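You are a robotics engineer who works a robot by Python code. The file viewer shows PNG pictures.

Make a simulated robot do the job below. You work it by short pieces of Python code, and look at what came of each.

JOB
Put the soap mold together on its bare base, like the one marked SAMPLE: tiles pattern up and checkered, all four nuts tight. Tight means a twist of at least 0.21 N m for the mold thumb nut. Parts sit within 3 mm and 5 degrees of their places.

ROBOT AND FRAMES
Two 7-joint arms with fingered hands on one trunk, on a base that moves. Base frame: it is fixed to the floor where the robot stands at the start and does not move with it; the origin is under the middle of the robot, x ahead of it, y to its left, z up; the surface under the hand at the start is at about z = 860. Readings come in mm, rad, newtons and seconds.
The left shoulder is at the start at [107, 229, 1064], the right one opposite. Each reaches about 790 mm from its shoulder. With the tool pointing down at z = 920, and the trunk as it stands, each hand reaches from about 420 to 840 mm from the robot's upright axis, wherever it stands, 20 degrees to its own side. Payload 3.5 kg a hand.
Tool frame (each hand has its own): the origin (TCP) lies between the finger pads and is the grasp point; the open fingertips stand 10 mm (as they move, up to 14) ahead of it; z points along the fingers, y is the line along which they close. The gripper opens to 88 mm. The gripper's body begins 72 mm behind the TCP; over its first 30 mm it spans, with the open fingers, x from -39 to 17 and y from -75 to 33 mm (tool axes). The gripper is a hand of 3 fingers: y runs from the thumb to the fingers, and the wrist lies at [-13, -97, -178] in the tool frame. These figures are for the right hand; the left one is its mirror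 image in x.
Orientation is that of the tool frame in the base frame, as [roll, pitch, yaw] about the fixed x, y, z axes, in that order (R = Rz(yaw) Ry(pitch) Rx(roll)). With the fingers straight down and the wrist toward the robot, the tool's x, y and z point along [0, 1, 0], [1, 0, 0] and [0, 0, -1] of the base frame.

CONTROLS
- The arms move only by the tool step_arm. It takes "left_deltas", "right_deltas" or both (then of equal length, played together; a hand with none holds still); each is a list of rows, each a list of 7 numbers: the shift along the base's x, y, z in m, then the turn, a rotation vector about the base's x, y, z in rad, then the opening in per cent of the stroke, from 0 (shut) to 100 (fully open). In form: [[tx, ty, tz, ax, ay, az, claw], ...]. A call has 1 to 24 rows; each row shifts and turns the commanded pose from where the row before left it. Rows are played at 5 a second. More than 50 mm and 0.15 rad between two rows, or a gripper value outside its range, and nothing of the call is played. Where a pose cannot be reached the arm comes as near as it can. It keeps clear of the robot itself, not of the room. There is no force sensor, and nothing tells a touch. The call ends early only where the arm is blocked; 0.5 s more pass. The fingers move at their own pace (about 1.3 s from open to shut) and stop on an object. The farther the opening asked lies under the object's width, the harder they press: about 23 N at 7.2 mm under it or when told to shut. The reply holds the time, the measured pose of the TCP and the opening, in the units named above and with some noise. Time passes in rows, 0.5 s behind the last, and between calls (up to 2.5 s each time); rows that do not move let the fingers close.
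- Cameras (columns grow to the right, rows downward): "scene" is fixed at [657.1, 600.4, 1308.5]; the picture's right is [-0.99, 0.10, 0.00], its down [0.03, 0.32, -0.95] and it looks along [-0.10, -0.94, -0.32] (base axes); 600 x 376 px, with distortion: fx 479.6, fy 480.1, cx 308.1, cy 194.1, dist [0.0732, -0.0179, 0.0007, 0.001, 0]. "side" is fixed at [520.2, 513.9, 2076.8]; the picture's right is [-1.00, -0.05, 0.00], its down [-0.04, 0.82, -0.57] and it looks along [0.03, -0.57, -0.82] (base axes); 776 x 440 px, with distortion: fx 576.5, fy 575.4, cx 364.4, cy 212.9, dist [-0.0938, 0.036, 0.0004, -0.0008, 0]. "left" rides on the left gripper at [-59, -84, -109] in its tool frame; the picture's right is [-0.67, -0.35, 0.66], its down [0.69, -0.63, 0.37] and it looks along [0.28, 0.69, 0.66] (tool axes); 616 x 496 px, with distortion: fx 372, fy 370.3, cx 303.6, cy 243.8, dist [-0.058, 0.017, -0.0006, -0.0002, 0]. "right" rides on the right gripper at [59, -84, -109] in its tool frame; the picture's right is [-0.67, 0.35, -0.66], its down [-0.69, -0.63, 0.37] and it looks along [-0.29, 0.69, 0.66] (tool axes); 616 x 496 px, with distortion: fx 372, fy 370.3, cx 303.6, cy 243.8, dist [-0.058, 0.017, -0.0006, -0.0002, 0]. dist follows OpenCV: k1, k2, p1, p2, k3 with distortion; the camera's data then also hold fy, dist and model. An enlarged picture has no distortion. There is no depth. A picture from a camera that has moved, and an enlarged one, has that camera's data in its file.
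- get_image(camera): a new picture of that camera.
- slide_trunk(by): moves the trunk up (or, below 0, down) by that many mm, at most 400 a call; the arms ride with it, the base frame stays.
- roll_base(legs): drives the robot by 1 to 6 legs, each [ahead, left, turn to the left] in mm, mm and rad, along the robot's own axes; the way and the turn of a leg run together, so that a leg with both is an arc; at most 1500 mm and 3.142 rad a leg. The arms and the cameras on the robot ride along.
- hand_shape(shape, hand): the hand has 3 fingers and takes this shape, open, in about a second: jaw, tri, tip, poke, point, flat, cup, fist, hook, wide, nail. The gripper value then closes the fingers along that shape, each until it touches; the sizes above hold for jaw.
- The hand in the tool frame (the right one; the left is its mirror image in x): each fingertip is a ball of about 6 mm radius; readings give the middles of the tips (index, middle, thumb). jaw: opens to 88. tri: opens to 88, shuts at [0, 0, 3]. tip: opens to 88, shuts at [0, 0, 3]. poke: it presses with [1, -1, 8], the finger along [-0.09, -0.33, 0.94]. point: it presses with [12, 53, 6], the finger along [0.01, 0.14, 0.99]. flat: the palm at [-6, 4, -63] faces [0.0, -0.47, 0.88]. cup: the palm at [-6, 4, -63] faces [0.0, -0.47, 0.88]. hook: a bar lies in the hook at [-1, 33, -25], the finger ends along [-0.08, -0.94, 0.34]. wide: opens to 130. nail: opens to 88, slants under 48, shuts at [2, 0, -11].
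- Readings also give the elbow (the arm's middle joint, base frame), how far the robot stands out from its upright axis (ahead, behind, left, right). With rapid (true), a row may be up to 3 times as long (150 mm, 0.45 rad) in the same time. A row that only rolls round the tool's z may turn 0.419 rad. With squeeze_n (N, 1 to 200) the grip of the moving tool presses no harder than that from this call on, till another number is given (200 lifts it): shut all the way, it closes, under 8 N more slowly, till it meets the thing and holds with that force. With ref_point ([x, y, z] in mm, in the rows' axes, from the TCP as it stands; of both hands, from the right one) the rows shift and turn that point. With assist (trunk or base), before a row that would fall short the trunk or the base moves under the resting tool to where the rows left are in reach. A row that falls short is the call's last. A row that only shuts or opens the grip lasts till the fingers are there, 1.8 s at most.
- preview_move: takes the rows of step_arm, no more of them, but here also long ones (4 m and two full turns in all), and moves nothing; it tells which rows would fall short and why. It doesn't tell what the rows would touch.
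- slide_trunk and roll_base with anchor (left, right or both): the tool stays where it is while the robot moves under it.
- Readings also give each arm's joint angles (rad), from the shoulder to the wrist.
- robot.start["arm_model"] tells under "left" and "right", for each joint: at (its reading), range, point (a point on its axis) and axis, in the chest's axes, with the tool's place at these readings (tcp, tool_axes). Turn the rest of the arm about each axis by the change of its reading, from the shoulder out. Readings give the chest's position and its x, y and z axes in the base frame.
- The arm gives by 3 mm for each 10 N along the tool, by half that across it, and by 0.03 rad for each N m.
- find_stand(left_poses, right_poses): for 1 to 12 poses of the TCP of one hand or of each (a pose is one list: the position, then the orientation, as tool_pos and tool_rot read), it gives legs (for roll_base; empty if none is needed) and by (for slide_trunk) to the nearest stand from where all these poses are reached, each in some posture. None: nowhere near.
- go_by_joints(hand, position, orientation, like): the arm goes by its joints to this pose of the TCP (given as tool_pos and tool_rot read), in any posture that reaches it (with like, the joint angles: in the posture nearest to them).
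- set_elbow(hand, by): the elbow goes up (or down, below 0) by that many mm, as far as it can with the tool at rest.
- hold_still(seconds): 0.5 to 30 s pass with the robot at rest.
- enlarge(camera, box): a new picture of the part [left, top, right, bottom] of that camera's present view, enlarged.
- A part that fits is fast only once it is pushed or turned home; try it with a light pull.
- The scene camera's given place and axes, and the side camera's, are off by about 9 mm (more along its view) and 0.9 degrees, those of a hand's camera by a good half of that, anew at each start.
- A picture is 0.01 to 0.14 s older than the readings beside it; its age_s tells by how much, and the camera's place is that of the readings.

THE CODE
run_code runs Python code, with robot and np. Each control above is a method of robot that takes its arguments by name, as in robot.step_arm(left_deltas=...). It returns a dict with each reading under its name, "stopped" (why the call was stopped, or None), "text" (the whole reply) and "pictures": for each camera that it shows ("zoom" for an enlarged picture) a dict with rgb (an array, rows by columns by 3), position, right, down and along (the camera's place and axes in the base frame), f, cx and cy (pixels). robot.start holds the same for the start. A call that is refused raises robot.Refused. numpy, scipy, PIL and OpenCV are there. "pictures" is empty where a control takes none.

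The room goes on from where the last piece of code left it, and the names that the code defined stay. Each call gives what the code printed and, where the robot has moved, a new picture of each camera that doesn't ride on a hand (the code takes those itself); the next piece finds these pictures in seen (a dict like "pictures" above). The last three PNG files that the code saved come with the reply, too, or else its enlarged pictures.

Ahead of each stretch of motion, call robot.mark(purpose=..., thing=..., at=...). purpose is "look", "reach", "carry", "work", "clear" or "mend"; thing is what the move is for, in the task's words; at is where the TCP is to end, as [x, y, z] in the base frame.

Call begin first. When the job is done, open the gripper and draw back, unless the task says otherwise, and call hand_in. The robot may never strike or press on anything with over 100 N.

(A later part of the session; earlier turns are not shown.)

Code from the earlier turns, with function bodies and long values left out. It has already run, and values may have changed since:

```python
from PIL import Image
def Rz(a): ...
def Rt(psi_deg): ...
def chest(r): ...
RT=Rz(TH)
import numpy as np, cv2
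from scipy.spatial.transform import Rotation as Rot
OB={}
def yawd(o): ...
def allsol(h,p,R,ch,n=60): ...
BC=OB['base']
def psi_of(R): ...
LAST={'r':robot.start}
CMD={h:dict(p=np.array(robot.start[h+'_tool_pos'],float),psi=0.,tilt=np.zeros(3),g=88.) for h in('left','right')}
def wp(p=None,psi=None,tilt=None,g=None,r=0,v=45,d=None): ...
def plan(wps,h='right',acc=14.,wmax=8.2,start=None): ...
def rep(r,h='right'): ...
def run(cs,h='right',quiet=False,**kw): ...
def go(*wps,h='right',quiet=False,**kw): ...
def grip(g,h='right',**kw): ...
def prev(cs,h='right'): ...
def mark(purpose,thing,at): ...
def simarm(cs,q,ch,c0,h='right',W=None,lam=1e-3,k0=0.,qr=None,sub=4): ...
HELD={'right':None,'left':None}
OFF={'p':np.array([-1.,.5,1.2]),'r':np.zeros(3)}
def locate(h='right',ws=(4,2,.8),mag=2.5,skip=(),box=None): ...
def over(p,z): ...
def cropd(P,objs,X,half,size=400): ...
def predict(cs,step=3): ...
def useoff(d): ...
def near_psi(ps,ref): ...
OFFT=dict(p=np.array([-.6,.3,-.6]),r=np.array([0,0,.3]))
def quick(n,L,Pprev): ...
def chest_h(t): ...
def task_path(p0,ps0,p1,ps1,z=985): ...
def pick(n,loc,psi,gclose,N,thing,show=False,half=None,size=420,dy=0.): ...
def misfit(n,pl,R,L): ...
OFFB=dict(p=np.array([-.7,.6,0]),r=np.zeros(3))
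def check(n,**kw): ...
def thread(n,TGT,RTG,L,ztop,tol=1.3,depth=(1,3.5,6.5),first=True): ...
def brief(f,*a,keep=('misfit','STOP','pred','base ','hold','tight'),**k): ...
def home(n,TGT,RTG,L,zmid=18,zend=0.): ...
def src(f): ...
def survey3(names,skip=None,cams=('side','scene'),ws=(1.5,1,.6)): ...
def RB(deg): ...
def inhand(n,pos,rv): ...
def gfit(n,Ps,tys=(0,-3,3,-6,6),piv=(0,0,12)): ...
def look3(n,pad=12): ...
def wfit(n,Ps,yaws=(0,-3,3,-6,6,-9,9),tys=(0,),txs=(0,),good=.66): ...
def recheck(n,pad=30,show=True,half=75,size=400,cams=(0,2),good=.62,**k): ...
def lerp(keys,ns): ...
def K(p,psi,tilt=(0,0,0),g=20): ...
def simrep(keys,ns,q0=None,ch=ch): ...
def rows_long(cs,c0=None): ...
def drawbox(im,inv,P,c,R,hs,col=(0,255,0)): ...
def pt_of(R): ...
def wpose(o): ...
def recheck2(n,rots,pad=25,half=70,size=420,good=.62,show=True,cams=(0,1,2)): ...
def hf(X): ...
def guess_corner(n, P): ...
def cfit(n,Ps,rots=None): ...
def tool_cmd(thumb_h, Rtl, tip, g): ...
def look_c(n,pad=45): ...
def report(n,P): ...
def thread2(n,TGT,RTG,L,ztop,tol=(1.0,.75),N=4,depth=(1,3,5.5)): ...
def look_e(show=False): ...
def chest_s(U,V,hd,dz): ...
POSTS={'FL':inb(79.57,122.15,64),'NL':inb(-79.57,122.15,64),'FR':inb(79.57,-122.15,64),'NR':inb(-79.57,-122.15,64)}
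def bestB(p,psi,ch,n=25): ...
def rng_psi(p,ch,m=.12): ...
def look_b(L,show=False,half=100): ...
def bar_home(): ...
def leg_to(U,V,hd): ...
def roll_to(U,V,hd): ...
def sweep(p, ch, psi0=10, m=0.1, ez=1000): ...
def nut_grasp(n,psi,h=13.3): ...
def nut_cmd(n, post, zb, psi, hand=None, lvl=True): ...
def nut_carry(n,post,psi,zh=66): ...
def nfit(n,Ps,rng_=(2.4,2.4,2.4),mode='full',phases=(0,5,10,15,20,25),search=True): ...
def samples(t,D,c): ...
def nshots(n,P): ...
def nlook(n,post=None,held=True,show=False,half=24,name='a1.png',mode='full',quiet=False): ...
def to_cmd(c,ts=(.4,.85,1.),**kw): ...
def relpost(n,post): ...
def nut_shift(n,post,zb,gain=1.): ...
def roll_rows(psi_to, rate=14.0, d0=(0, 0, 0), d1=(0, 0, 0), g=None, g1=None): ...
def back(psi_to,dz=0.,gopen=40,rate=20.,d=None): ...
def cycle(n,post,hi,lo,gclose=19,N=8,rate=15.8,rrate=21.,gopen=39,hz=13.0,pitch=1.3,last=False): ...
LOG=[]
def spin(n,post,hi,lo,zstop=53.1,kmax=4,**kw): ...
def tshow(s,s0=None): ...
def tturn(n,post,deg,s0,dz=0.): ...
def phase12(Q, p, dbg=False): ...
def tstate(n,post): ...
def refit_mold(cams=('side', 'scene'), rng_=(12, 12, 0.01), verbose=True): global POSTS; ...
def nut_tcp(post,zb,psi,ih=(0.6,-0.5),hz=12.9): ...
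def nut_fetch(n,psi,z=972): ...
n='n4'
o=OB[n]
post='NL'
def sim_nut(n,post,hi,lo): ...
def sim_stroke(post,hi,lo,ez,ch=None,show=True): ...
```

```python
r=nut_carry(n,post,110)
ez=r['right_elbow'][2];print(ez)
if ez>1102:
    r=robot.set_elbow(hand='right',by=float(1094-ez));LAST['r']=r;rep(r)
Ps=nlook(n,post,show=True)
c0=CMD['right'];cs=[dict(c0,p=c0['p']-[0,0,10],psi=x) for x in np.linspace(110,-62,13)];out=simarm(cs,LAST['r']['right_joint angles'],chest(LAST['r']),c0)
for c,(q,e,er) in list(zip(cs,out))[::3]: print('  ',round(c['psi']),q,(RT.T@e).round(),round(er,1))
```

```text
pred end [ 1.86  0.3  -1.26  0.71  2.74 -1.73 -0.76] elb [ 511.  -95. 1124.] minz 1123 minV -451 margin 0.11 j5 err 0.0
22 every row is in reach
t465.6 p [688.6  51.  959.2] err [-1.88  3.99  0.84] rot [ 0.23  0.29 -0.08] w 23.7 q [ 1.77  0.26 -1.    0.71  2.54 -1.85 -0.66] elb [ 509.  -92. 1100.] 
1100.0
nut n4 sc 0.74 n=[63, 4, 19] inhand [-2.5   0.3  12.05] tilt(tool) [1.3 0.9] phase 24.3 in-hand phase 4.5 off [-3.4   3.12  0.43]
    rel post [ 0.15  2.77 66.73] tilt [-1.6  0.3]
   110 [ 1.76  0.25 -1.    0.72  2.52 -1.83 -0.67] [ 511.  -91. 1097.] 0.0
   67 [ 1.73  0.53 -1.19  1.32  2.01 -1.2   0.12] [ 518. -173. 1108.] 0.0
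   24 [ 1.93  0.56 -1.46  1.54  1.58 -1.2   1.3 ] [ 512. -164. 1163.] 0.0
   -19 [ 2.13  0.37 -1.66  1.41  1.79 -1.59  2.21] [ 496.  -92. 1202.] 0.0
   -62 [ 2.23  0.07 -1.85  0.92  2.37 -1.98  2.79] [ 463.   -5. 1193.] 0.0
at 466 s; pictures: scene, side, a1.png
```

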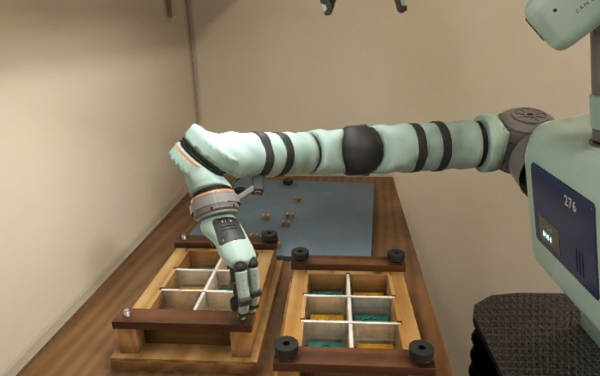

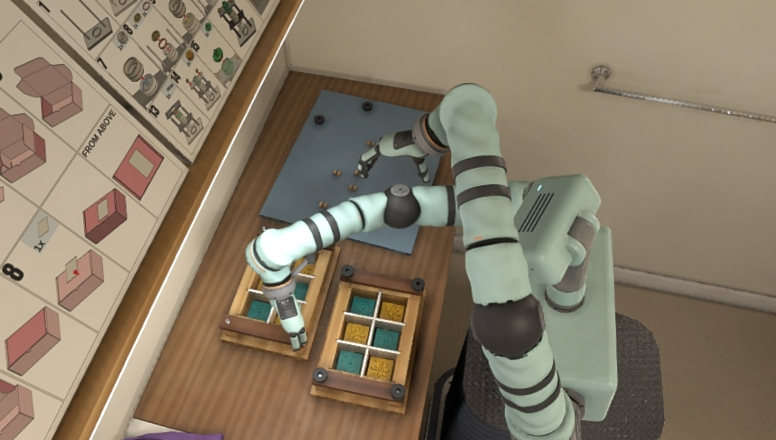

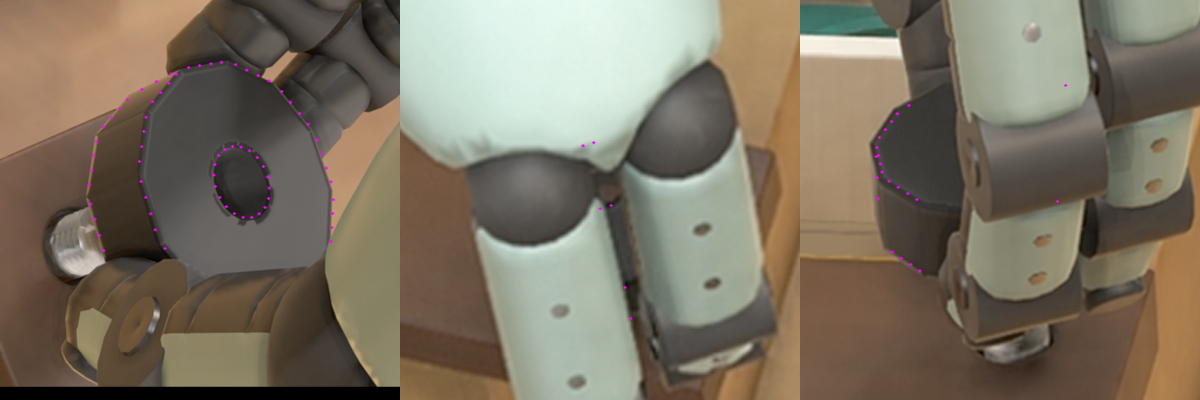

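```python
def nut_seat(n,post):
    to_cmd(nut_shift(n,post,61.4),quiet=True);Ps=nlook(n,post)
    for k in range(2):
        if np.linalg.norm(relpost(n,post)[:2])<=1.0: break
        to_cmd(nut_shift(n,post,61.,.8),(1.,),quiet=True);Ps=nlook(n,post)
    assert np.linalg.norm(relpost(n,post)[:2])<=1.1
    c=nut_shift(n,post,60.3,.7);run([c,dict(c,p=c['p']-[0,0,1.8]),dict(c,p=c['p']-[0,0,3.4])],quiet=True);return nlook(n,post,show=True)
Ps=nut_seat(n,post)
```

```text
nut n4 sc 0.81 n=[63, 6, 21] inhand [-2.08 -0.16 11.51] tilt(tool) [0.1 0.7] phase 25.4 in-hand phase 5.6 off [-4.07  0.68 -0.51]
    rel post [-0.4  -3.15 61.  ] tilt [-0.4  0.8]
nut n4 sc 0.75 n=[63, 6, 20] inhand [-2.15 -0.07 11.63] tilt(tool) [0.  0.6] phase 25.5 in-hand phase 5.7 off [-4.12  0.71  0.11]
    rel post [-0.1  -0.48 61.5 ] tilt [-0.3  0.6]
nut n4 sc 0.77 n=[63, 5, 21] inhand [-1.92 -0.26 11.51] tilt(tool) [0.1 0. ] phase 25.7 in-hand phase 5.9 off [-4.23  0.5   0.34]
    rel post [-0.23 -0.64 57.26] tilt [-0.   0.1]
at 469 s; pictures: scene, side, a1.png
```

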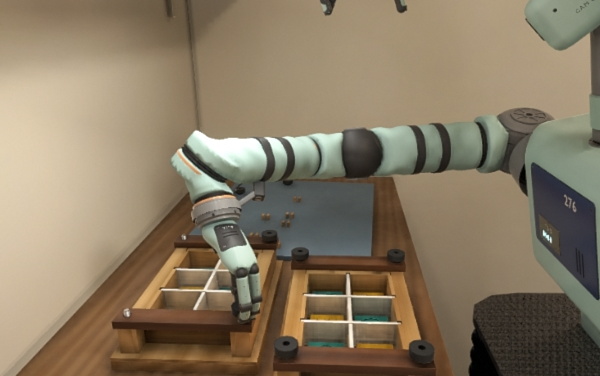

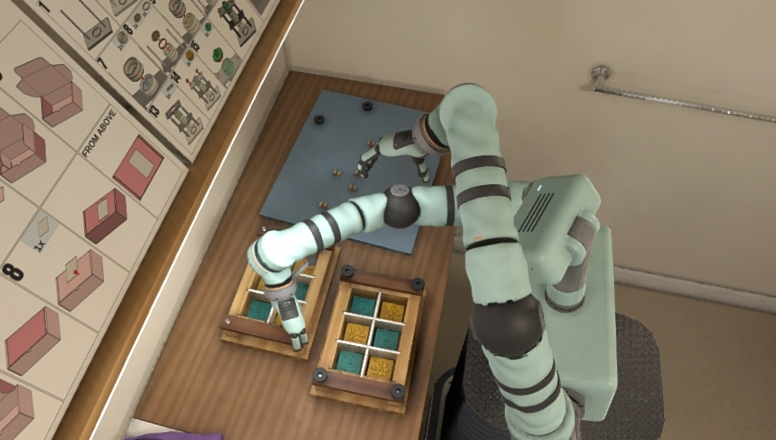

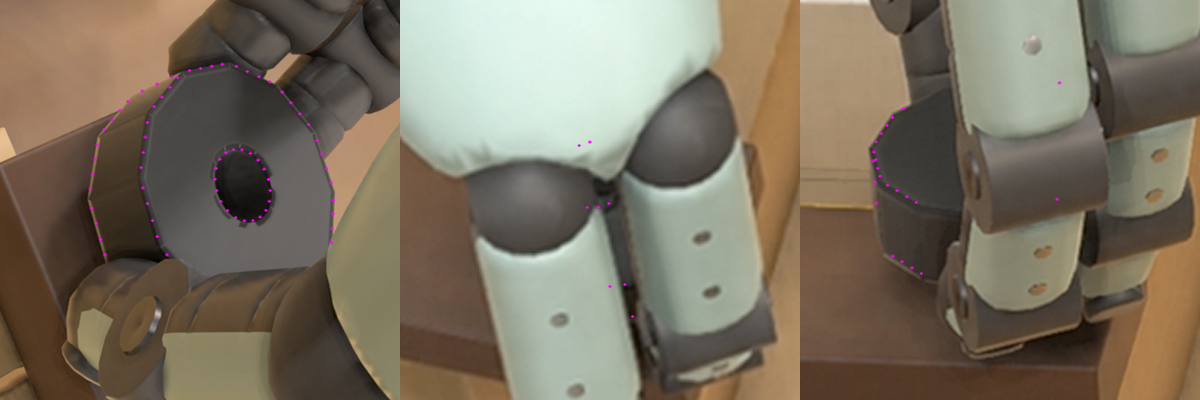

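```python
def first_stroke(n,post,hi,lo):
    mark('work','thumb nut',POSTS[post]+[0,0,1]);c0=dict(CMD['right']);ih=OB[n]['hand'][0]*[1,1,0];ax=c0['p']+Rt(c0['psi'])@ih
    k=int(np.ceil((c0['psi']-lo)/8.5));cs=[]
    for i in range(1,k+1):
        ps=c0['psi']+(lo-c0['psi'])*i/k;cs.append(dict(c0,psi=ps,p=ax-Rt(ps)@ih-[0,0,.5+.6*i/k]))
    r=run(cs);HELD['right']=None
    cen=ax+[0,0,-.6+13.0-OB[n]['hand'][0][2]]-Rt(hi)@[-.3,-.6,0];c=dict(CMD['right'],g=40);CMD0=CMD['right'];d=cen-c['p'];CMD['right']=c
    cs=[c]+roll_rows(hi,21.,d0=d*[1,1,0]*.6,d1=d*[.4,.4,1]);CMD['right']=CMD0
    r=run(cs);return nlook(n,post,held=False,show=True)
Ps=first_stroke(n,post,110,-60)
```

```text
t473.3 p [691.   49.1 949.1] err [-3.42  0.9   1.77] rot [ 0.31 -0.17 -0.21] w 22.3 q [ 2.18  0.09 -1.75  0.95  2.28 -2.04  2.81] elb [ 473.  -17. 1184.] 
t477.0 p [688.9  47.9 948.9] err [-3.24 -0.03 -0.42] rot [ 0.28  0.31 -0.08] w 38.8 q [ 1.75  0.25 -0.95  0.72  2.49 -1.86 -0.65] elb [ 512.  -94. 1089.] 
nut n4 sc 0.78 n=[77, 4, 23] inhand [-0.39 -0.83 12.37] tilt(tool) [ 0.7 -0.2] phase 9.6 in-hand phase 19.7 off [-4.29  0.89 -0.43]
    rel post [-0.15 -0.43 56.52] tilt [-0.5 -0.4]
at 477 s; pictures: scene, side, a1.png
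```

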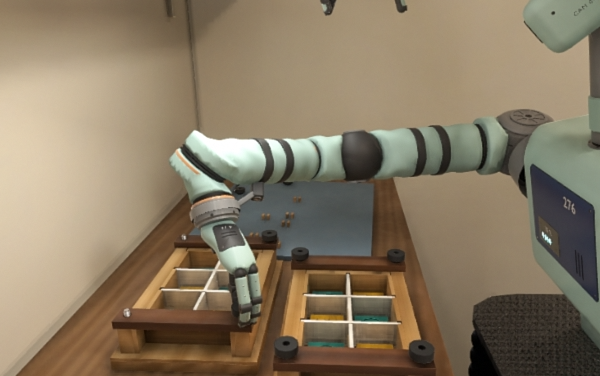

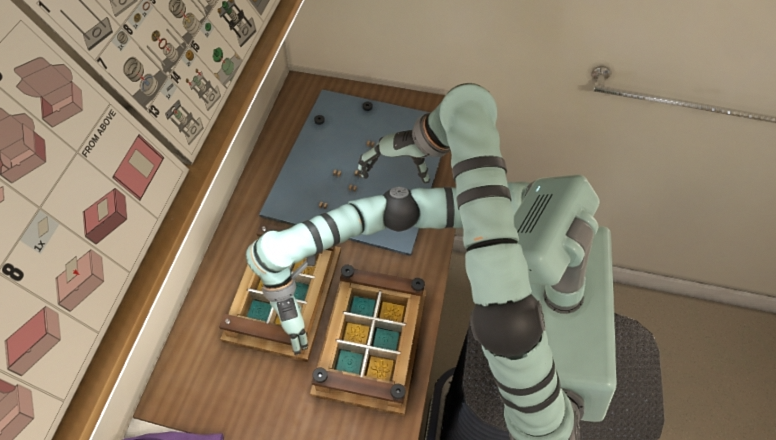

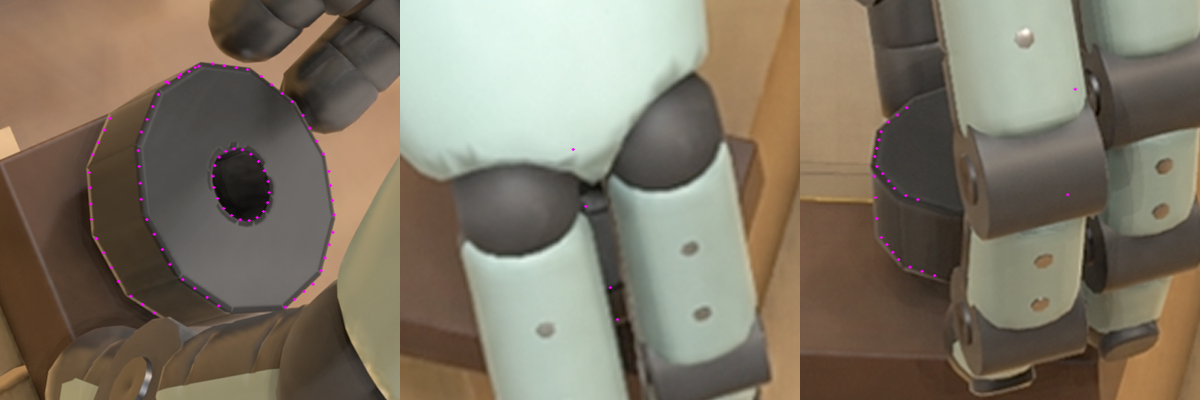

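```python
NBIAS=np.array([-0.15,-0.35,0]);spin(n,post,110,-60,kmax=4,rrate=22.,zstop=52.95,hz=13.1)
```

```text
t483.8 p [688.7  48.2 949.3] err [-3.44  0.27  0.08] rot [0.09 0.49 0.03] w 38.5 q [ 1.75  0.24 -0.96  0.71  2.5  -1.86 -0.66] elb [ 510.  -90. 1094.] 
   z 56.52 -> [-0.28 -0.26 55.89] sc 0.81 phase 24.9 inhand [-0.44 -0.69 13.39]
t490.8 p [688.1  47.9 948.3] err [-4.04 -0.03 -0.3 ] rot [0.18 0.58 0.09] w 38.5 q [ 1.74  0.24 -0.96  0.7   2.49 -1.86 -0.67] elb [ 509.  -91. 1096.] 
   z 55.89 -> [-0.14 -0.41 55.47] sc 0.80 phase 9.0 inhand [-1.05 -0.78 12.84]
t497.6 p [688.7  49.7 947.8] err [-3.92  1.77 -0.19] rot [0.09 0.49 0.09] w 37.0 q [ 1.75  0.24 -0.96  0.7   2.5  -1.86 -0.66] elb [ 509.  -91. 1093.] 
   z 55.47 -> [-0.29 -0.6  54.95] sc 0.78 phase 25.5 inhand [ 0.39 -1.44 12.56]
t504.2 p [688.5  48.3 948. ] err [-4.12  0.96  0.24] rot [ 0.05  0.96 -0.03] w 38.7 q [ 1.75  0.24 -0.97  0.7   2.51 -1.86 -0.66] elb [ 507.  -91. 1093.] 
   z 54.95 -> [-0.29 -0.48 54.15] sc 0.80 phase 12.2 inhand [-0.53 -0.43 13.01]
at 504 s; pictures: scene, side, a1.png
```

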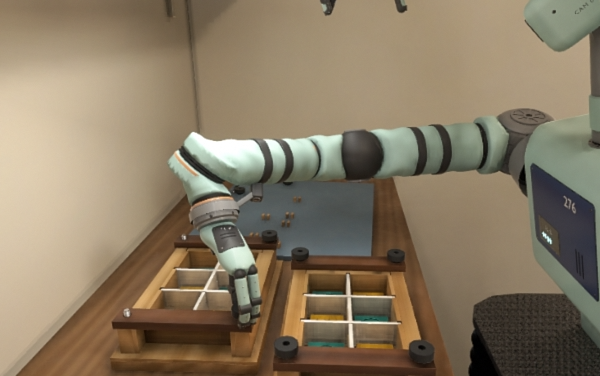

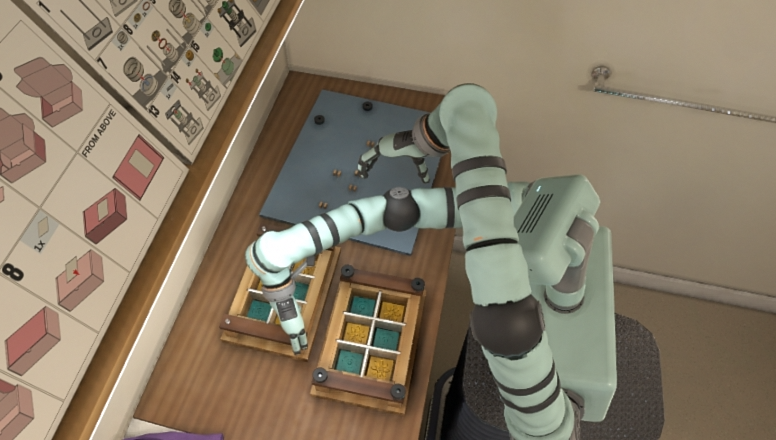

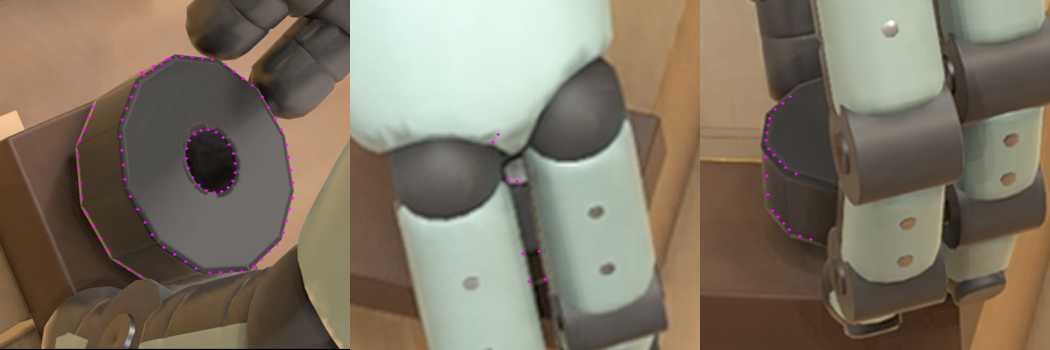

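```python
spin(n,post,110,-60,kmax=3,rrate=22.,zstop=52.95,hz=13.1)
```

```text
t511.1 p [688.2  47.4 948.9] err [-4.42  0.06  1.76] rot [0.01 0.7  0.03] w 36.7 q [ 1.73  0.23 -0.89  0.7   2.45 -1.9  -0.62] elb [ 511.  -89. 1089.] 
   z 54.15 -> [-0.42 -0.58 53.62] sc 0.78 phase 27.0 inhand [-0.09 -0.29 14.03]
t517.9 p [687.3  48.  947.2] err [-5.32  0.66  1.32] rot [0.05 0.78 0.09] w 37.0 q [ 1.73  0.23 -0.91  0.7   2.46 -1.89 -0.64] elb [ 510.  -91. 1090.] 
   z 53.62 -> [-0.27 -0.37 53.02] sc 0.77 phase 11.5 inhand [-1.23 -0.42 12.86]
t524.8 p [688.8  47.9 946.1] err [-4.43  0.56  0.83] rot [-0.12  0.71  0.09] w 37.5 q [ 1.74  0.23 -0.93  0.68  2.47 -1.88 -0.65] elb [ 510.  -89. 1088.] 
   z 53.02 -> [-0.41 -0.35 52.52] sc 0.78 phase 25.9 inhand [ 0.44  0.19 13.1 ]
at 525 s; pictures: scene, side, a1.png
```

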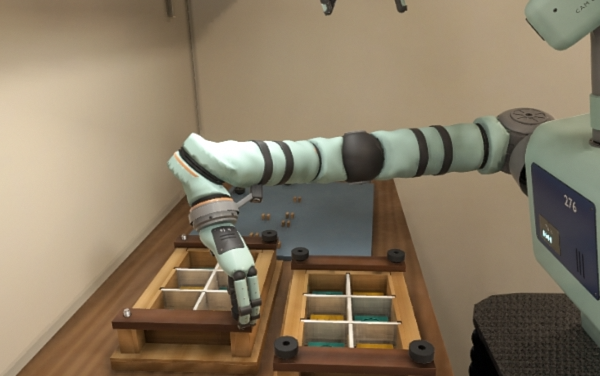

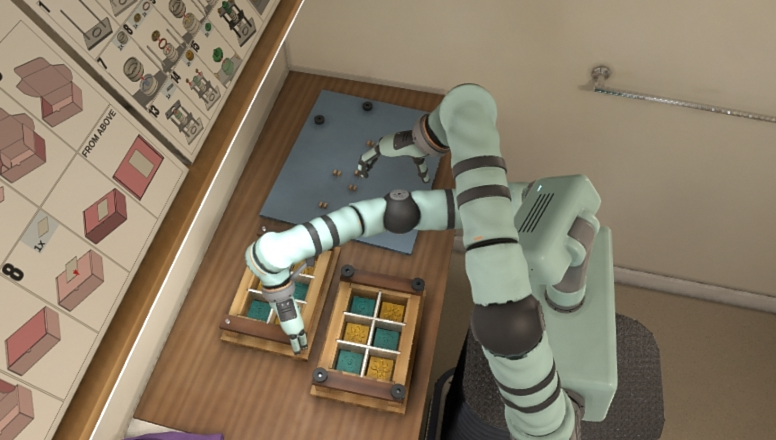

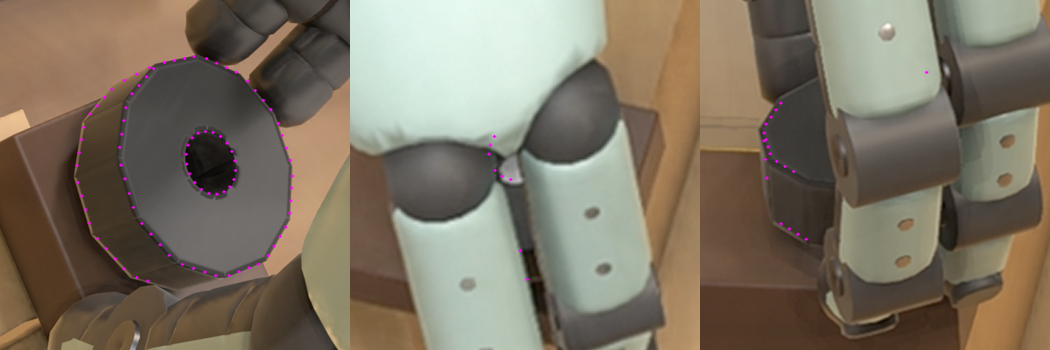

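```python
BETA=2.5
def Rtool(psi,beta=None): return Rt(psi)@Rot.from_euler('x',-(BETA if beta is None else beta),degrees=True).as_matrix()
def grip_pose(post,zb,psi,g,ih=(-1.8,-0.5,12.3),beta=None):
    R=Rtool(psi,beta);top=POSTS[post]+BC['R']@NBIAS+[0,0,zb-64+10]          # a point on the axis, at the height of the contacts
    pt=top-R@[ih[0],ih[1],ih[2]-10];Rcm=Rot.from_rotvec(-np.radians(OFF['r']*[1,1,0])).as_matrix()@R;ps,tl=pt_of(Rcm)
    return K(pt-OFF['p'],near_psi(ps,psi),tl,g)
def seat_stroke(n,post,hi,lo,psi2,zb=52.15):
    cycle(n,post,hi,lo,rrate=22.,hz=13.1,last=True);s=tstate(n,post);tshow(s)
    c0=dict(CMD['right']);c=dict(c0,g=40);CMD['right']=c;cs=[c]+roll_rows(psi2-8,22.);CMD['right']=c0
    r=run(cs,quiet=True);s=tstate(n,post);tshow(s)
    c1=grip_pose(post,zb,psi2,36);r=run([c1],quiet=True);s=tstate(n,post);tshow(s);return s
s=seat_stroke(n,post,110,-60,64)
Image.fromarray(np.hstack([cropd(Q,[o],o['p']+[0,0,7],26,400) for Q in s['Ps']])).save('a1.png')
```

```text
t529.2 p [688.8  47.8 946.2] err [-3.88  0.46  1.55] rot [ 0.34 -0.55 -0.15] w 23.7 q [ 2.17  0.11 -1.74  0.98  2.25 -2.03  2.83] elb [ 474.  -20. 1183.] 
cmd -60 lag -0.16 z 52.01 xy [ 0.2 -0.5] sc 0.75 w 23.7 tipx [ 6.3 -9.3 -1.5] ih [-0.6  0.4 13.9]
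cmd 56 lag -0.23 z 52.12 xy [ 0.1 -0.5] sc 0.68 w 39.1 tipx [ 4.9 -9.1  0.4] ih [ 0.9  0.8 13.4]
cmd 64 lag 0.00 z 52.26 xy [-0.4 -0.3] sc 0.66 w 36.2 tipx [ 5.4 -9.5  0.1] ih [-2.  -1.5 11.1]
at 534 s; pictures: scene, side, a1.png
```

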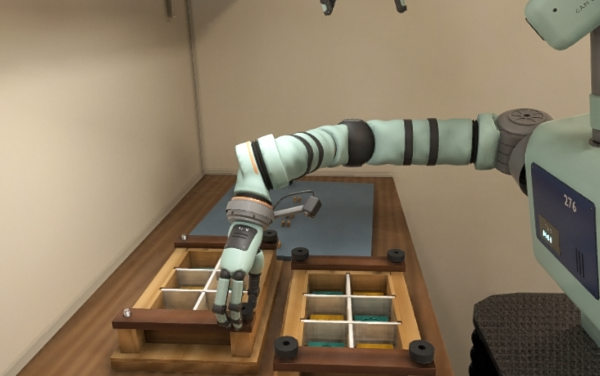

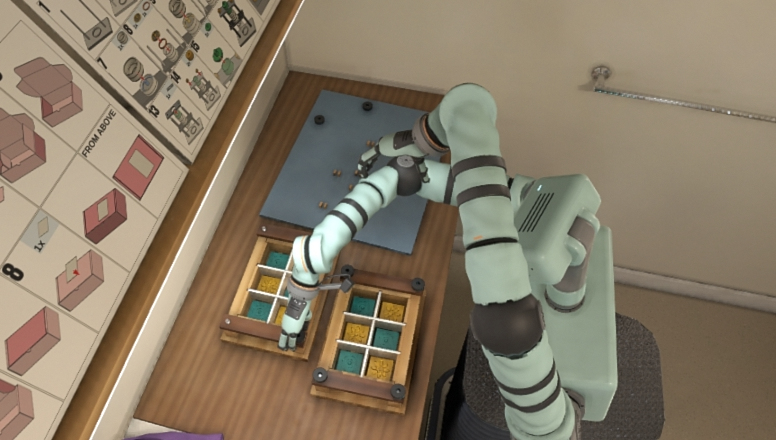

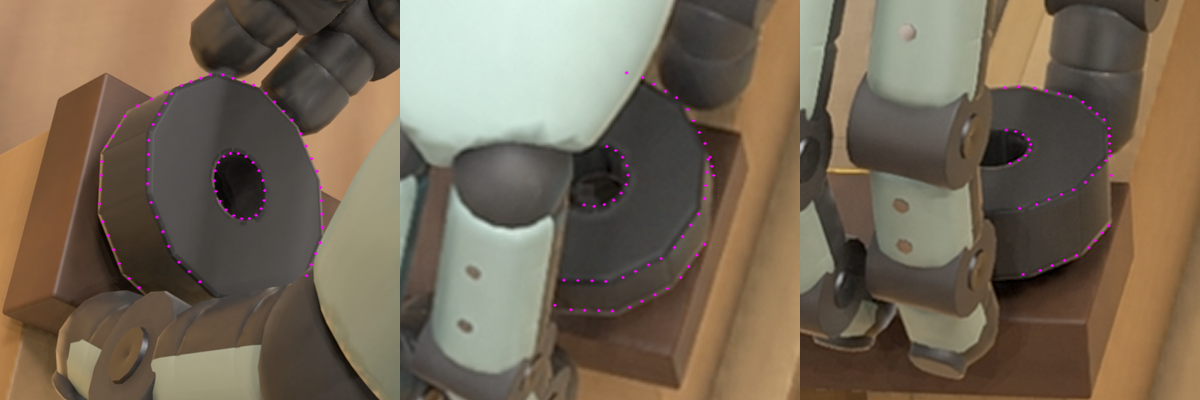

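```python
sb=s
mark('work','thumb nut',POSTS[post]+[0,0,0.5])
r=grip(10,squeeze_n=200)
s0=tstate(n,post);tshow(s0)
def aturn(n,post,deg,s0,dz=0.,step=8.):
    # turn the commanded pose about the vertical through the nut, tilt and all
    c=CMD['right'];k=int(np.ceil(deg/step));ax=AXC;cs=[]
    for i in range(1,k+1):
        a=-np.radians(deg*i/k);Q=Rz(a)
        cs.append(dict(c,psi=c['psi']-deg*i/k,tilt=Q@c['tilt'],p=ax+Q@(c['p']-ax)-[0,0,dz*i/k]))
    r=run(cs,quiet=True);s=tstate(n,post);tshow(s,s0);return s
AXC=POSTS[post]+BC['R']@NBIAS-OFF['p']
print(AXC,CMD['right'],OFF)
Image.fromarray(np.hstack([cropd(Q,[OB[n]],OB[n]['p']+[0,0,7],30,450) for Q in s0['Ps']])).save('a1.png')
```

```text
t535.1 p [686.9  50.4 944.3] err [-3.78  0.43  0.68] rot [ 0.28  0.62 -0.11] w 21.9 q [ 1.68  0.55 -1.15  1.37  1.9  -1.17  0.2 ] elb [ 515. -186. 1092.] 
cmd 64 lag -0.05 z 51.90 xy [-0.2 -0.2] sc 0.77 w 21.9 tipx [ 5.4 -9.   0.4] ih [-2.4 -0.8 11.5]
[692.66  48.39 944.21] {'p': array([690.68,  49.97, 943.62]), 'psi': 64.02637906335893, 'tilt': array([ 0.03, -0.03, -0.  ]), 'g': 10} {'p': array([-4.16, -0.18, -0.21]), 'r': array([ 0.08,  0.64, -0.03])}
at 535 s; pictures: scene, side, a1.png
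```

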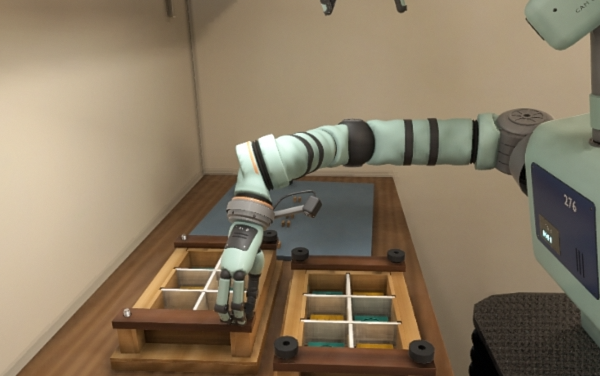

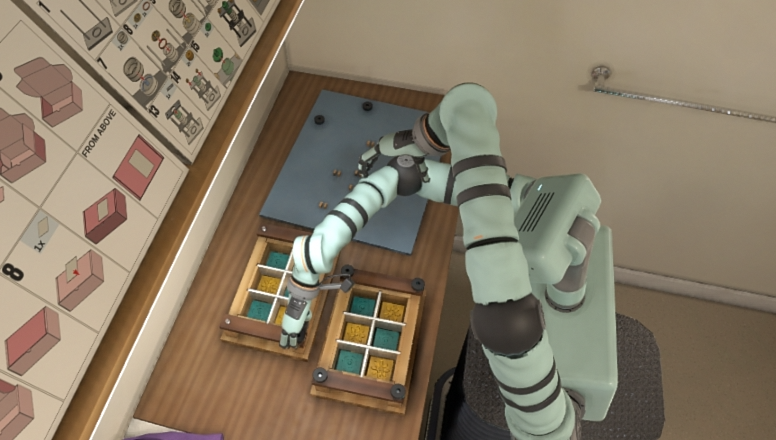

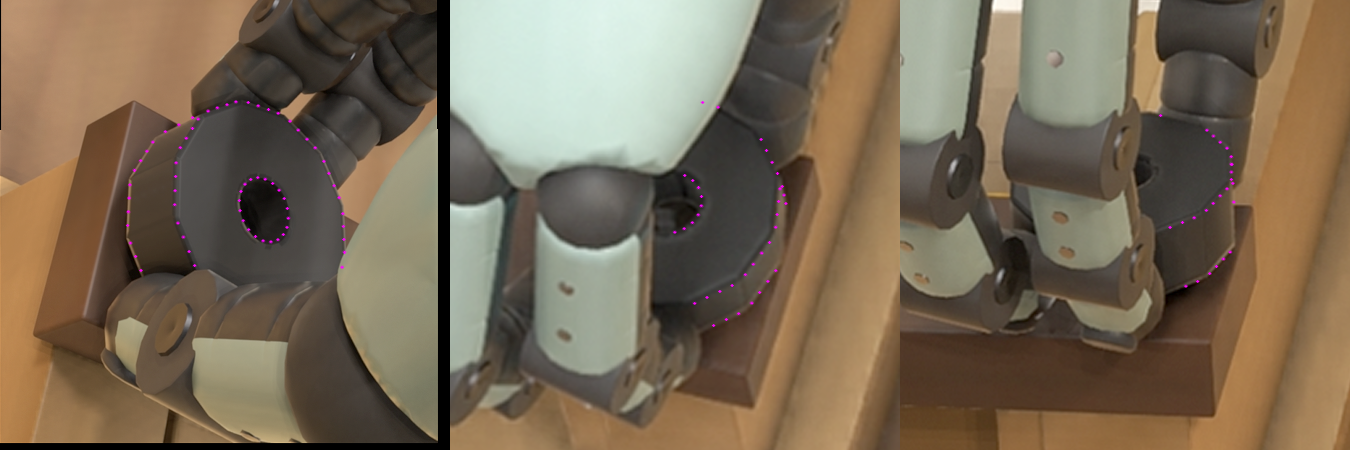

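```python
AXC=OB[n]['p']*[1,1,0]-OFF['p']*[1,1,0];AXC[2]=CMD['right']['p'][2];print(AXC)
s1=aturn(n,post,16,s0)
Image.fromarray(np.hstack([cropd(Q,[OB[n]],OB[n]['p']+[0,0,7],30,450) for Q in s1['Ps']])).save('a1.png')
```

```text
[692.63  48.52 943.62]
cmd 48 lag 0.08 z 52.00 xy [-0.  -0.4] sc 0.65 w 21.2 tipx [ 5.4 -9.  -3.4] ih [-4.  -0.6 12.1] | hand 16.0 nut 5.5
at 536 s; pictures: scene, side, a1.png
```

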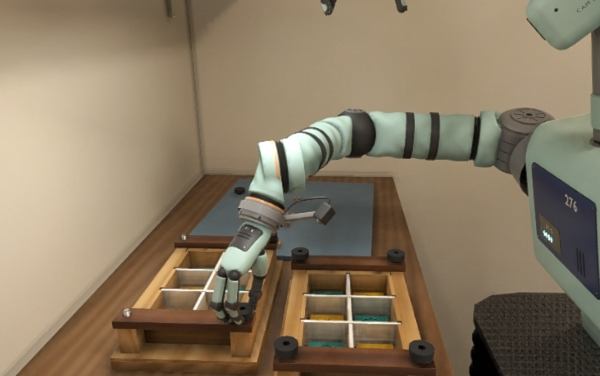

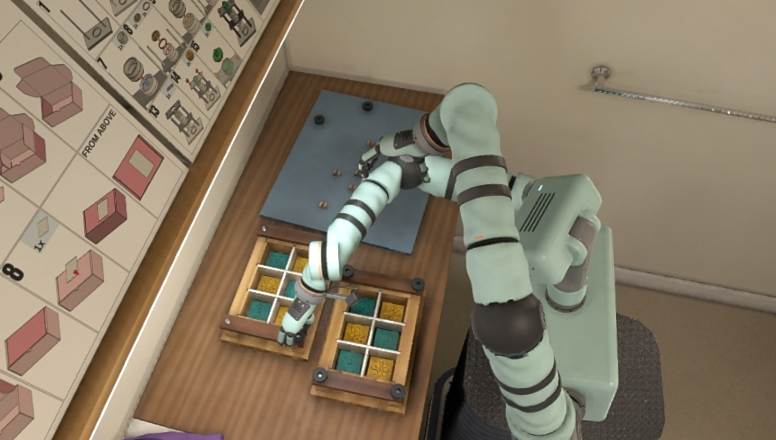

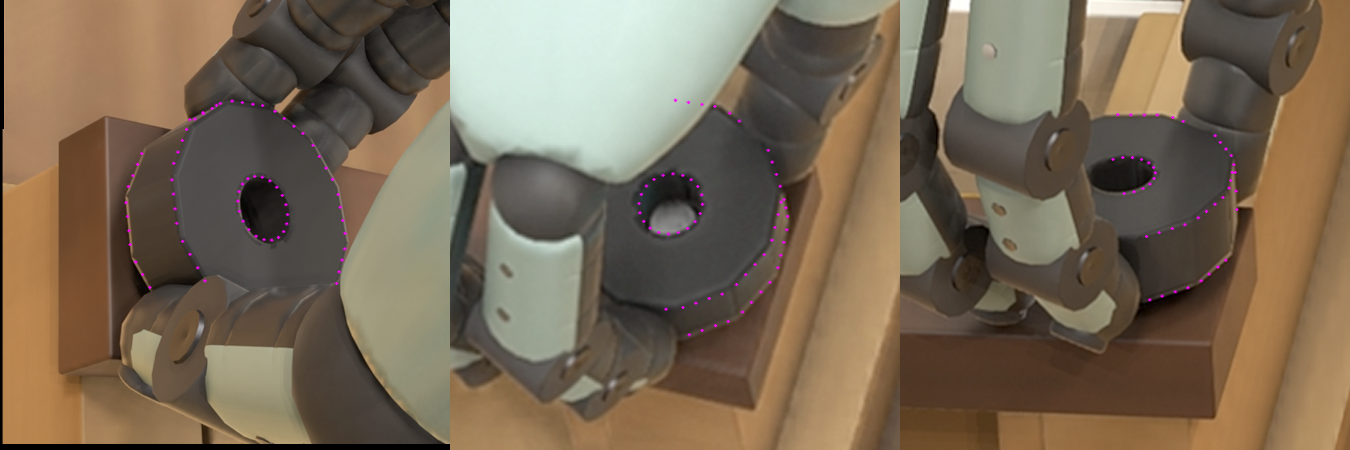

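```python
print(type(LOG),len(LOG));e=LOG[-1];print(type(e),list(e.keys()) if isinstance(e,dict) else [type(x) for x in e])
print(s0['off'],s1['off'],s0['tips'],s1['tips'])
print({k:v for k,v in LAST['r'].items() if k not in('pictures','text')})
```

```text
<class 'list'> 60
<class 'dict'> ['stopped', 'text', 't', 'left_tool_pos', 'left_tool_rot', 'left_width', 'left_shape', 'left_fingertips', 'left_joint angles', 'left_elbow', 'right_tool_pos', 'right_tool_rot', 'right_width', 'right_shape', 'right_fingertips', 'right_joint angles', 'right_elbow', "right joints allow a turn about the tool's z of", 'trunk travel left (down, up)', 'robot x, y, heading', 'stands out', 'chest position', 'chest axes']
[-4.16 -0.18 -0.21] [-5.32  0.36  0.56] [[  5.4  15.6   3. ]
 [ -9.   16.9   2. ]
 [  0.4 -19.1   1.4]] [[  5.4  15.6   3. ]
 [ -9.   18.1   3.4]
 [ -3.4 -20.    2.2]]
{'stopped': None, 't': 536.0, 'left_tool_pos': [503.6, -87.4, 1325.0], 'left_tool_rot': [-3.139, -0.001, 1.423], 'left_width': 87.7, 'left_shape': 'jaw', 'left_fingertips': [[-4.6, 48.4, 2.4], [9.7, 49.9, 2.6], [0.9, -50.1, 0.3]], 'left_joint angles': [2.946, 0.538, -1.684, 1.112, -1.679, 2.004, -2.663], 'left_elbow': [351.7, 199.2, 1391.7], 'right_tool_pos': [685.0, 51.5, 944.5], 'right_tool_rot': [3.105, -0.008, 2.413], 'right_width': 21.2, 'right_shape': 'jaw', 'right_fingertips': [[5.4, 15.6, 3.0], [-9.0, 18.1, 3.4], [-3.4, -20.0, 2.2]], 'right_joint angles': [1.73, 0.581, -1.241, 1.489, 1.684, -1.11, 0.644], 'right_elbow': [472.9, -278.0, 1111.2], "right joints allow a turn about the tool's z of": [1.92, -1.222], 'trunk travel left (down, up)': [-172.0, 282.0], 'robot x, y, heading': [127.4, 47.7, -0.15], 'stands out': [597.0, 257.0, 287.0, 331.0], 'chest position': [157.9, 42.4, 1092.1], 'chest axes': [[0.9666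, -0.1448, -0.2113], [0.1483, 0.9889, 0.0007], [0.2088, -0.032, 0.9774]]}
at 536 s; pictures: none, as the robot has not moved
```

```python
for e in LOG:
    if 'right_tool_pos' not in e: continue
    R=Rot.from_euler('xyz',e['right_tool_rot']).as_matrix()
    print(e['t'],e['right_tool_pos'],'psi %.2f'%psi_of(R),'w',e['right_width'],np.array(e['right_fingertips']).tolist())
```

```text
389.8 [649.1, -186.7, 947.2] psi 111.81 w 37.5 [[4.7, 26.2, 4.6], [-9.1, 25.2, 3.9], [-0.5, -26.6, 1.5]]
396.5 [650.0, -186.1, 947.6] psi 111.98 w 38.4 [[4.7, 26.2, 4.6], [-8.2, 26.1, 3.2], [-0.2, -25.8, 3.4]]
403.4 [650.3, -186.2, 947.3] psi 111.75 w 37.8 [[4.6, 25.4, 4.1], [-10.0, 24.4, 3.4], [-0.2, -25.8, 3.4]]
410.1 [648.5, -188.3, 947.3] psi 111.86 w 39.1 [[5.1, 26.0, 4.0], [-8.9, 25.0, 2.8], [0.2, -25.7, 2.0]]
417.0 [647.0, -187.2, 946.2] psi 111.86 w 39.2 [[5.5, 25.3, 2.6], [-9.2, 25.4, 3.0], [-0.5, -25.5, 1.3]]
423.7 [649.2, -185.6, 945.8] psi 111.80 w 39.5 [[5.1, 26.0, 3.2], [-10.3, 25.3, 3.4], [0.4, -26.2, 2.4]]
425.0 [651.1, -186.3, 946.3] psi 111.75 w 22.7 [[4.4, 16.8, 2.9], [-9.1, 14.7, 1.9], [-1.0, -18.4, 1.3]]
426.0 [650.8, -186.3, 946.3] psi 88.65 w 21.8 [[4.4, 16.8, 2.9], [-9.1, 14.7, 1.9], [-1.0, -18.4, 1.3]]
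427.0 [651.1, -186.3, 946.3] psi 65.79 w 21.3 [[4.0, 15.7, 3.0], [-9.1, 14.7, 1.9], [-1.5, -18.0, 2.4]]
427.9 [650.8, -186.3, 946.2] psi 42.81 w 20.8 [[5.9, 16.1, 3.3], [-8.4, 16.0, 1.6], [-4.3, -18.0, 2.0]]
428.9 [650.8, -186.8, 946.1] psi 19.95 w 21.1 [[6.1, 17.2, 2.5], [-10.0, 16.4, 2.2], [-1.9, -18.5, 2.6]]
429.5 [649.6, -188.5, 944.6] psi 15.25 w 21.1 [[4.6, 16.4, 3.4], [-10.0, 16.4, 2.2], [-0.3, -18.3, 3.1]]
430.0 [649.4, -188.6, 944.6] psi 10.89 w 21.1 [[4.6, 16.4, 3.4], [-10.0, 16.4, 2.2], [-0.3, -18.3, 3.1]]
430.6 [649.5, -188.5, 944.6] psi 6.37 w 20.9 [[4.6, 16.4, 3.4], [-10.0, 16.4, 2.2], [-0.3, -18.3, 3.1]]
431.2 [649.4, -188.8, 944.5] psi 1.73 w 21.0 [[5.0, 17.0, 3.0], [-9.5, 15.8, 1.3], [0.7, -18.3, 2.0]]
431.7 [649.4, -188.7, 944.5] psi -2.68 w 21.0 [[5.0, 17.0, 3.0], [-9.2, 16.7, 1.9], [-0.9, -18.4, 2.0]]
432.2 [649.3, -188.6, 944.5] psi -7.16 w 21.0 [[5.0, 17.0, 3.0], [-9.2, 16.7, 1.9], [-0.9, -18.4, 2.0]]
432.7 [649.2, -188.6, 944.5] psi -11.57 w 21.2 [[5.0, 17.0, 3.0], [-9.2, 16.7, 1.9], [-0.9, -18.4, 2.0]]
433.5 [647.6, -187.3, 944.9] psi -27.55 w 21.3 [[5.0, 17.0, 3.0], [-9.2, 16.7, 1.9], [-0.5, -16.9, 2.5]]
434.4 [647.3, -187.0, 944.9] psi -43.31 w 21.3 [[5.0, 17.0, 3.0], [-9.2, 16.7, 1.9], [-0.5, -16.9, 2.5]]
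435.3 [647.8, -188.0, 945.1] psi -59.75 w 21.3 [[5.0, 18.2, 2.9], [-8.3, 16.2, 1.9], [0.1, -16.7, 1.7]]
438.5 [649.9, -186.0, 946.6] psi 89.79 w 38.7 [[4.7, 25.6, 3.4], [-9.5, 25.6, 3.5], [-0.4, -25.5, 2.0]]
439.7 [650.7, -187.3, 945.0] psi 89.62 w 20.1 [[5.8, 15.9, 3.0], [-9.7, 14.7, 3.0], [0.4, -17.6, 1.3]]
440.8 [648.7, -187.0, 944.6] psi 71.97 w 19.5 [[5.8, 15.9, 3.0], [-9.7, 14.7, 3.0], [-3.9, -18.2, 2.0]]
441.5 [648.9, -185.9, 944.3] psi 62.23 w 19.2 [[5.7, 15.5, 3.0], [-9.7, 14.7, 3.0], [-0.4, -19.5, 2.5]]
442.2 [648.8, -185.9, 944.2] psi 51.92 w 19.3 [[5.7, 15.5, 3.0], [-9.2, 15.5, 3.5], [0.2, -17.5, 2.1]]
442.9 [648.8, -185.5, 944.3] psi 42.18 w 19.3 [[5.7, 15.5, 3.0], [-9.2, 15.5, 3.5], [0.2, -17.5, 2.1]]
443.6 [647.6, -185.5, 945.5] psi 32.38 w 19.3 [[5.7, 15.5, 3.0], [-9.2, 15.5, 3.5], [-2.5, -17.9, 1.5]]
444.4 [647.7, -185.0, 945.4] psi 22.30 w 19.6 [[5.7, 15.5, 3.0], [-9.2, 15.5, 3.5], [-2.5, -17.9, 1.5]]
445.3 [650.9, -184.1, 945.3] psi 12.04 w 11.3 [[3.8, 8.0, 1.4], [-9.9, 11.4, 2.9], [9.5, 6.2, -4.0]]
446.8 [647.5, -191.7, 951.1] psi 35.93 w 43.6 [[5.2, 27.6, 3.1], [-9.5, 26.8, 2.7], [-0.1, -27.9, 2.9]]
447.7 [646.7, -191.2, 944.2] psi 35.82 w 36.5 [[5.3, 24.0, 2.4], [-9.7, 24.4, 3.2], [0.1, -25.4, 3.4]]
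449.0 [645.6, -192.2, 944.8] psi 35.82 w 20.7 [[5.0, 17.6, 2.5], [-9.9, 16.2, 2.8], [-0.2, -17.6, 1.6]]
449.6 [645.7, -189.7, 944.8] psi 28.09 w 19.9 [[5.1, 16.0, 3.5], [-10.7, 16.8, 3.7], [-3.1, -18.4, 1.4]]
450.5 [647.5, -191.7, 945.5] psi 20.12 w 19.3 [[6.3, 15.6, 3.3], [-10.7, 16.8, 3.7], [-3.1, -18.4, 1.4]]
451.0 [647.7, -192.2, 945.3] psi 12.04 w 19.3 [[6.4, 15.3, 3.1], [-10.4, 15.0, 2.3], [-5.3, -17.7, 2.3]]
451.6 [646.3, -193.9, 944.9] psi 4.25 w 18.9 [[6.3, 15.7, 3.2], [-10.4, 15.0, 2.3], [-5.5, -16.7, 2.2]]
452.9 [647.8, -192.0, 945.5] psi 3.90 w 41.0 [[4.5, 25.5, 2.5], [-10.3, 26.5, 3.2], [-0.8, -27.8, 2.2]]
454.0 [647.1, -191.0, 967.5] psi 3.91 w 41.1 [[4.5, 25.5, 2.5], [-10.3, 26.5, 3.2], [-0.8, -27.8, 2.2]]
457.7 [488.3, -685.1, 907.2] psi -10.07 w 42.1 [[6.1, 27.2, 3.0], [-9.7, 26.6, 2.7], [-0.8, -27.8, 2.2]]
459.3 [489.3, -684.5, 883.8] psi -10.07 w 36.9 [[4.7, 24.0, 2.2], [-9.4, 24.7, 3.4], [0.0, -26.3, 3.2]]
460.6 [489.3, -684.6, 883.9] psi -10.07 w 24.1 [[5.5, 17.8, 2.9], [-9.2, 17.8, 2.9], [-0.1, -18.6, 1.4]]
465.6 [688.6, 51.0, 959.2] psi 109.92 w 23.7 [[5.6, 17.8, 2.9], [-9.2, 17.8, 2.9], [0.4, -19.3, 2.5]]
467.2 [685.8, 44.7, 954.0] psi 109.80 w 23.7 [[5.6, 17.8, 2.9], [-9.2, 17.8, 2.9], [0.4, -19.3, 2.5]]
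467.8 [687.1, 48.3, 953.1] psi 109.80 w 23.7 [[5.6, 17.8, 2.9], [-9.2, 17.8, 2.9], [0.4, -19.3, 2.5]]
468.8 [687.5, 47.5, 949.8] psi 109.80 w 23.6 [[5.6, 17.8, 2.9], [-9.1, 16.9, 2.3], [0.1, -19.1, 2.1]]
473.3 [691.0, 49.1, 949.1] psi -60.21 w 22.3 [[5.6, 17.8, 2.9], [-9.1, 18.1, 2.1], [-0.7, -19.0, 2.9]]
477.0 [688.9, 47.9, 948.9] psi 109.92 w 38.8 [[5.0, 26.6, 3.5], [-9.1, 26.5, 3.8], [-0.2, -26.3, 3.4]]
483.8 [688.7, 48.2, 949.3] psi 110.03 w 38.5 [[4.3, 25.3, 4.1], [-8.6, 25.1, 3.3], [0.1, -25.9, 2.7]]
490.8 [688.1, 47.9, 948.3] psi 110.09 w 38.5 [[5.2, 24.9, 3.1], [-9.0, 25.3, 4.1], [0.1, -25.9, 2.7]]
497.6 [688.7, 49.7, 947.8] psi 110.09 w 37.0 [[5.3, 26.0, 3.9], [-9.8, 25.1, 2.9], [0.6, -26.5, 3.1]]
504.2 [688.5, 48.3, 948.0] psi 109.97 w 38.7 [[4.7, 24.8, 2.6], [-10.2, 26.7, 3.0], [0.2, -27.1, 3.3]]
511.1 [688.2, 47.4, 948.9] psi 110.03 w 36.7 [[4.7, 24.8, 2.6], [-10.2, 26.7, 3.0], [0.2, -27.1, 3.3]]
517.9 [687.3, 48.0, 947.2] psi 110.09 w 37.0 [[5.6, 25.4, 2.7], [-9.7, 25.3, 3.2], [-0.2, -26.0, 2.2]]
524.8 [688.8, 47.9, 946.1] psi 110.09 w 37.5 [[4.7, 25.7, 3.3], [-8.9, 25.0, 3.3], [-0.2, -26.0, 2.2]]
529.2 [688.8, 47.8, 946.2] psi -60.15 w 23.7 [[6.3, 17.3, 2.7], [-9.3, 15.9, 2.7], [-1.5, -19.2, 2.2]]
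532.4 [689.1, 47.2, 945.2] psi 55.87 w 39.1 [[4.9, 25.1, 3.2], [-9.1, 25.4, 3.9], [0.4, -26.5, 3.5]]
533.8 [687.5, 50.4, 943.6] psi 63.90 w 36.2 [[5.4, 23.8, 4.9], [-9.5, 24.5, 3.5], [0.1, -25.3, 2.2]]
535.1 [686.9, 50.4, 944.3] psi 63.90 w 21.9 [[5.4, 15.6, 3.0], [-9.0, 16.9, 2.0], [0.4, -19.1, 1.4]]
536.0 [685.0, 51.5, 944.5] psi 48.24 w 21.2 [[5.4, 15.6, 3.0], [-9.0, 18.1, 3.4], [-3.4, -20.0, 2.2]]
at 536 s; pictures: none, as the robot has not moved
```

```python
d=(s1['off']-s0['off'])*[1,1,0]*.5
def aturn(n,post,deg,s0,dz=0.,step=8.,d=np.zeros(3)):
    c=CMD['right'];k=int(np.ceil(deg/step));ax=AXC;cs=[]
    for i in range(1,k+1):
        a=-np.radians(deg*i/k);Q=Rz(a)
        cs.append(dict(c,psi=c['psi']-deg*i/k,tilt=Q@c['tilt'],p=ax+Q@(c['p']+d*i/k-ax)-[0,0,dz*i/k]))
    r=run(cs,quiet=True);s=tstate(n,post);tshow(s,s0);print('   off',s['off'],'in tool',(Rt(s['cmd']).T@(s['off']-OFF0)).round(2),'pc %.2f'%s['pc'])
    Image.fromarray(np.hstack([cropd(Q,[OB[n]],OB[n]['p']+[0,0,7],30,450) for Q in s['Ps']])).save('a1.png');return s
OFF0=s0['off'].copy()
s2=aturn(n,post,12,s1,d=d)
```

```text
cmd 36 lag 0.33 z 52.16 xy [-0.2 -0.1] sc 0.67 w 21.3 tipx [ 5.9 -9.  -2.3] ih [-3.5 -0.9 11.2] | hand 12.0 nut 13.5
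   off [-4.19  0.48 -0.26] in tool [0.55 0.37 0.05] pc 0.46
at 537 s; pictures: scene, side, a1.png
```

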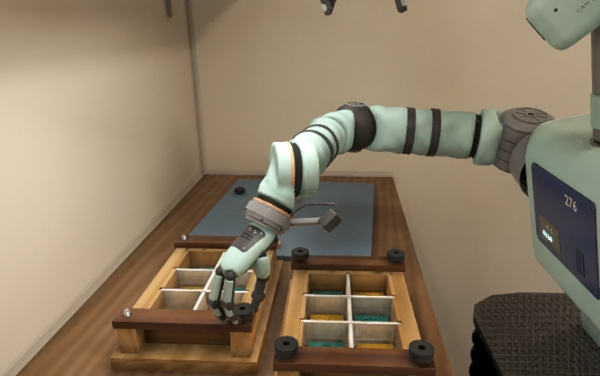

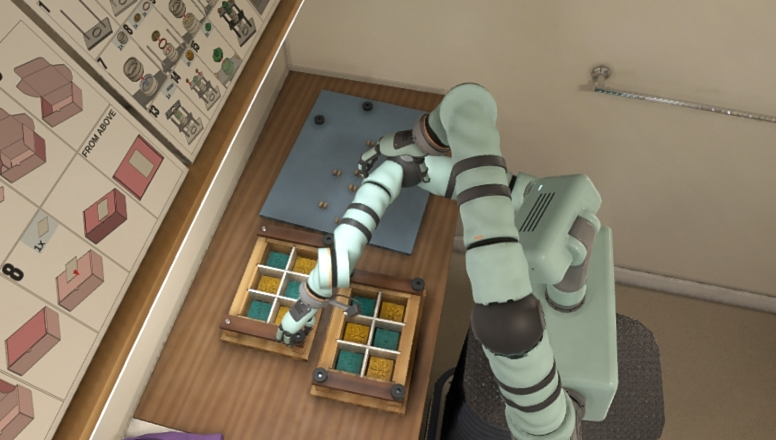

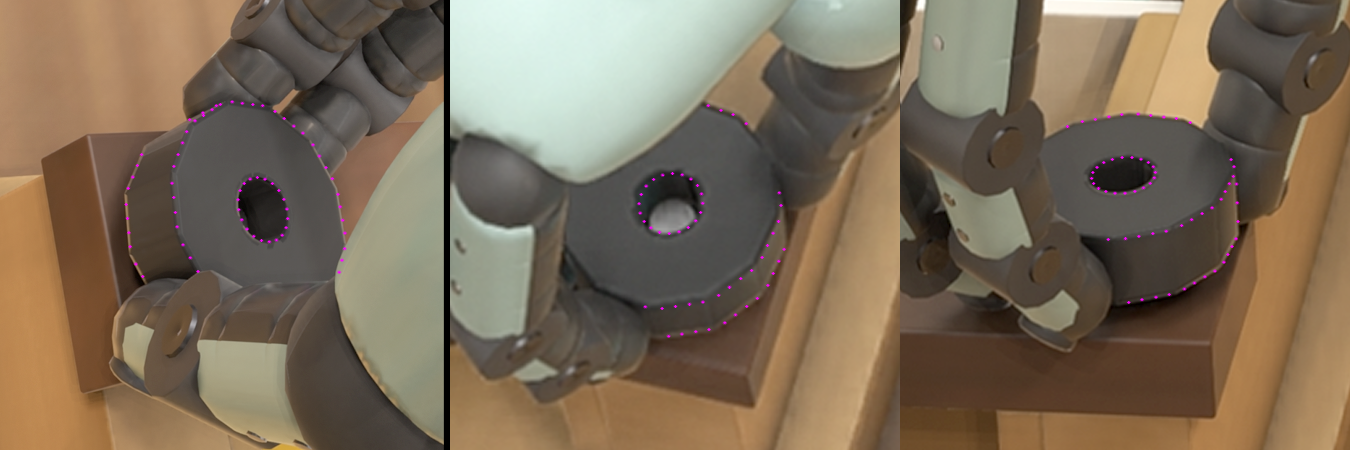

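```python
s3=aturn(n,post,16,s2)
```

```text
cmd 20 lag 0.37 z 52.24 xy [-0.3  0. ] sc 0.65 w 20.8 tipx [ 5.9 -9.  -2.7] ih [-3.7 -0.9 11.1] | hand 16.0 nut 12.0
   off [-4.2   0.77 -0.26] in tool [0.91 0.29 0.05] pc 0.37
at 538 s; pictures: scene, side, a1.png
```

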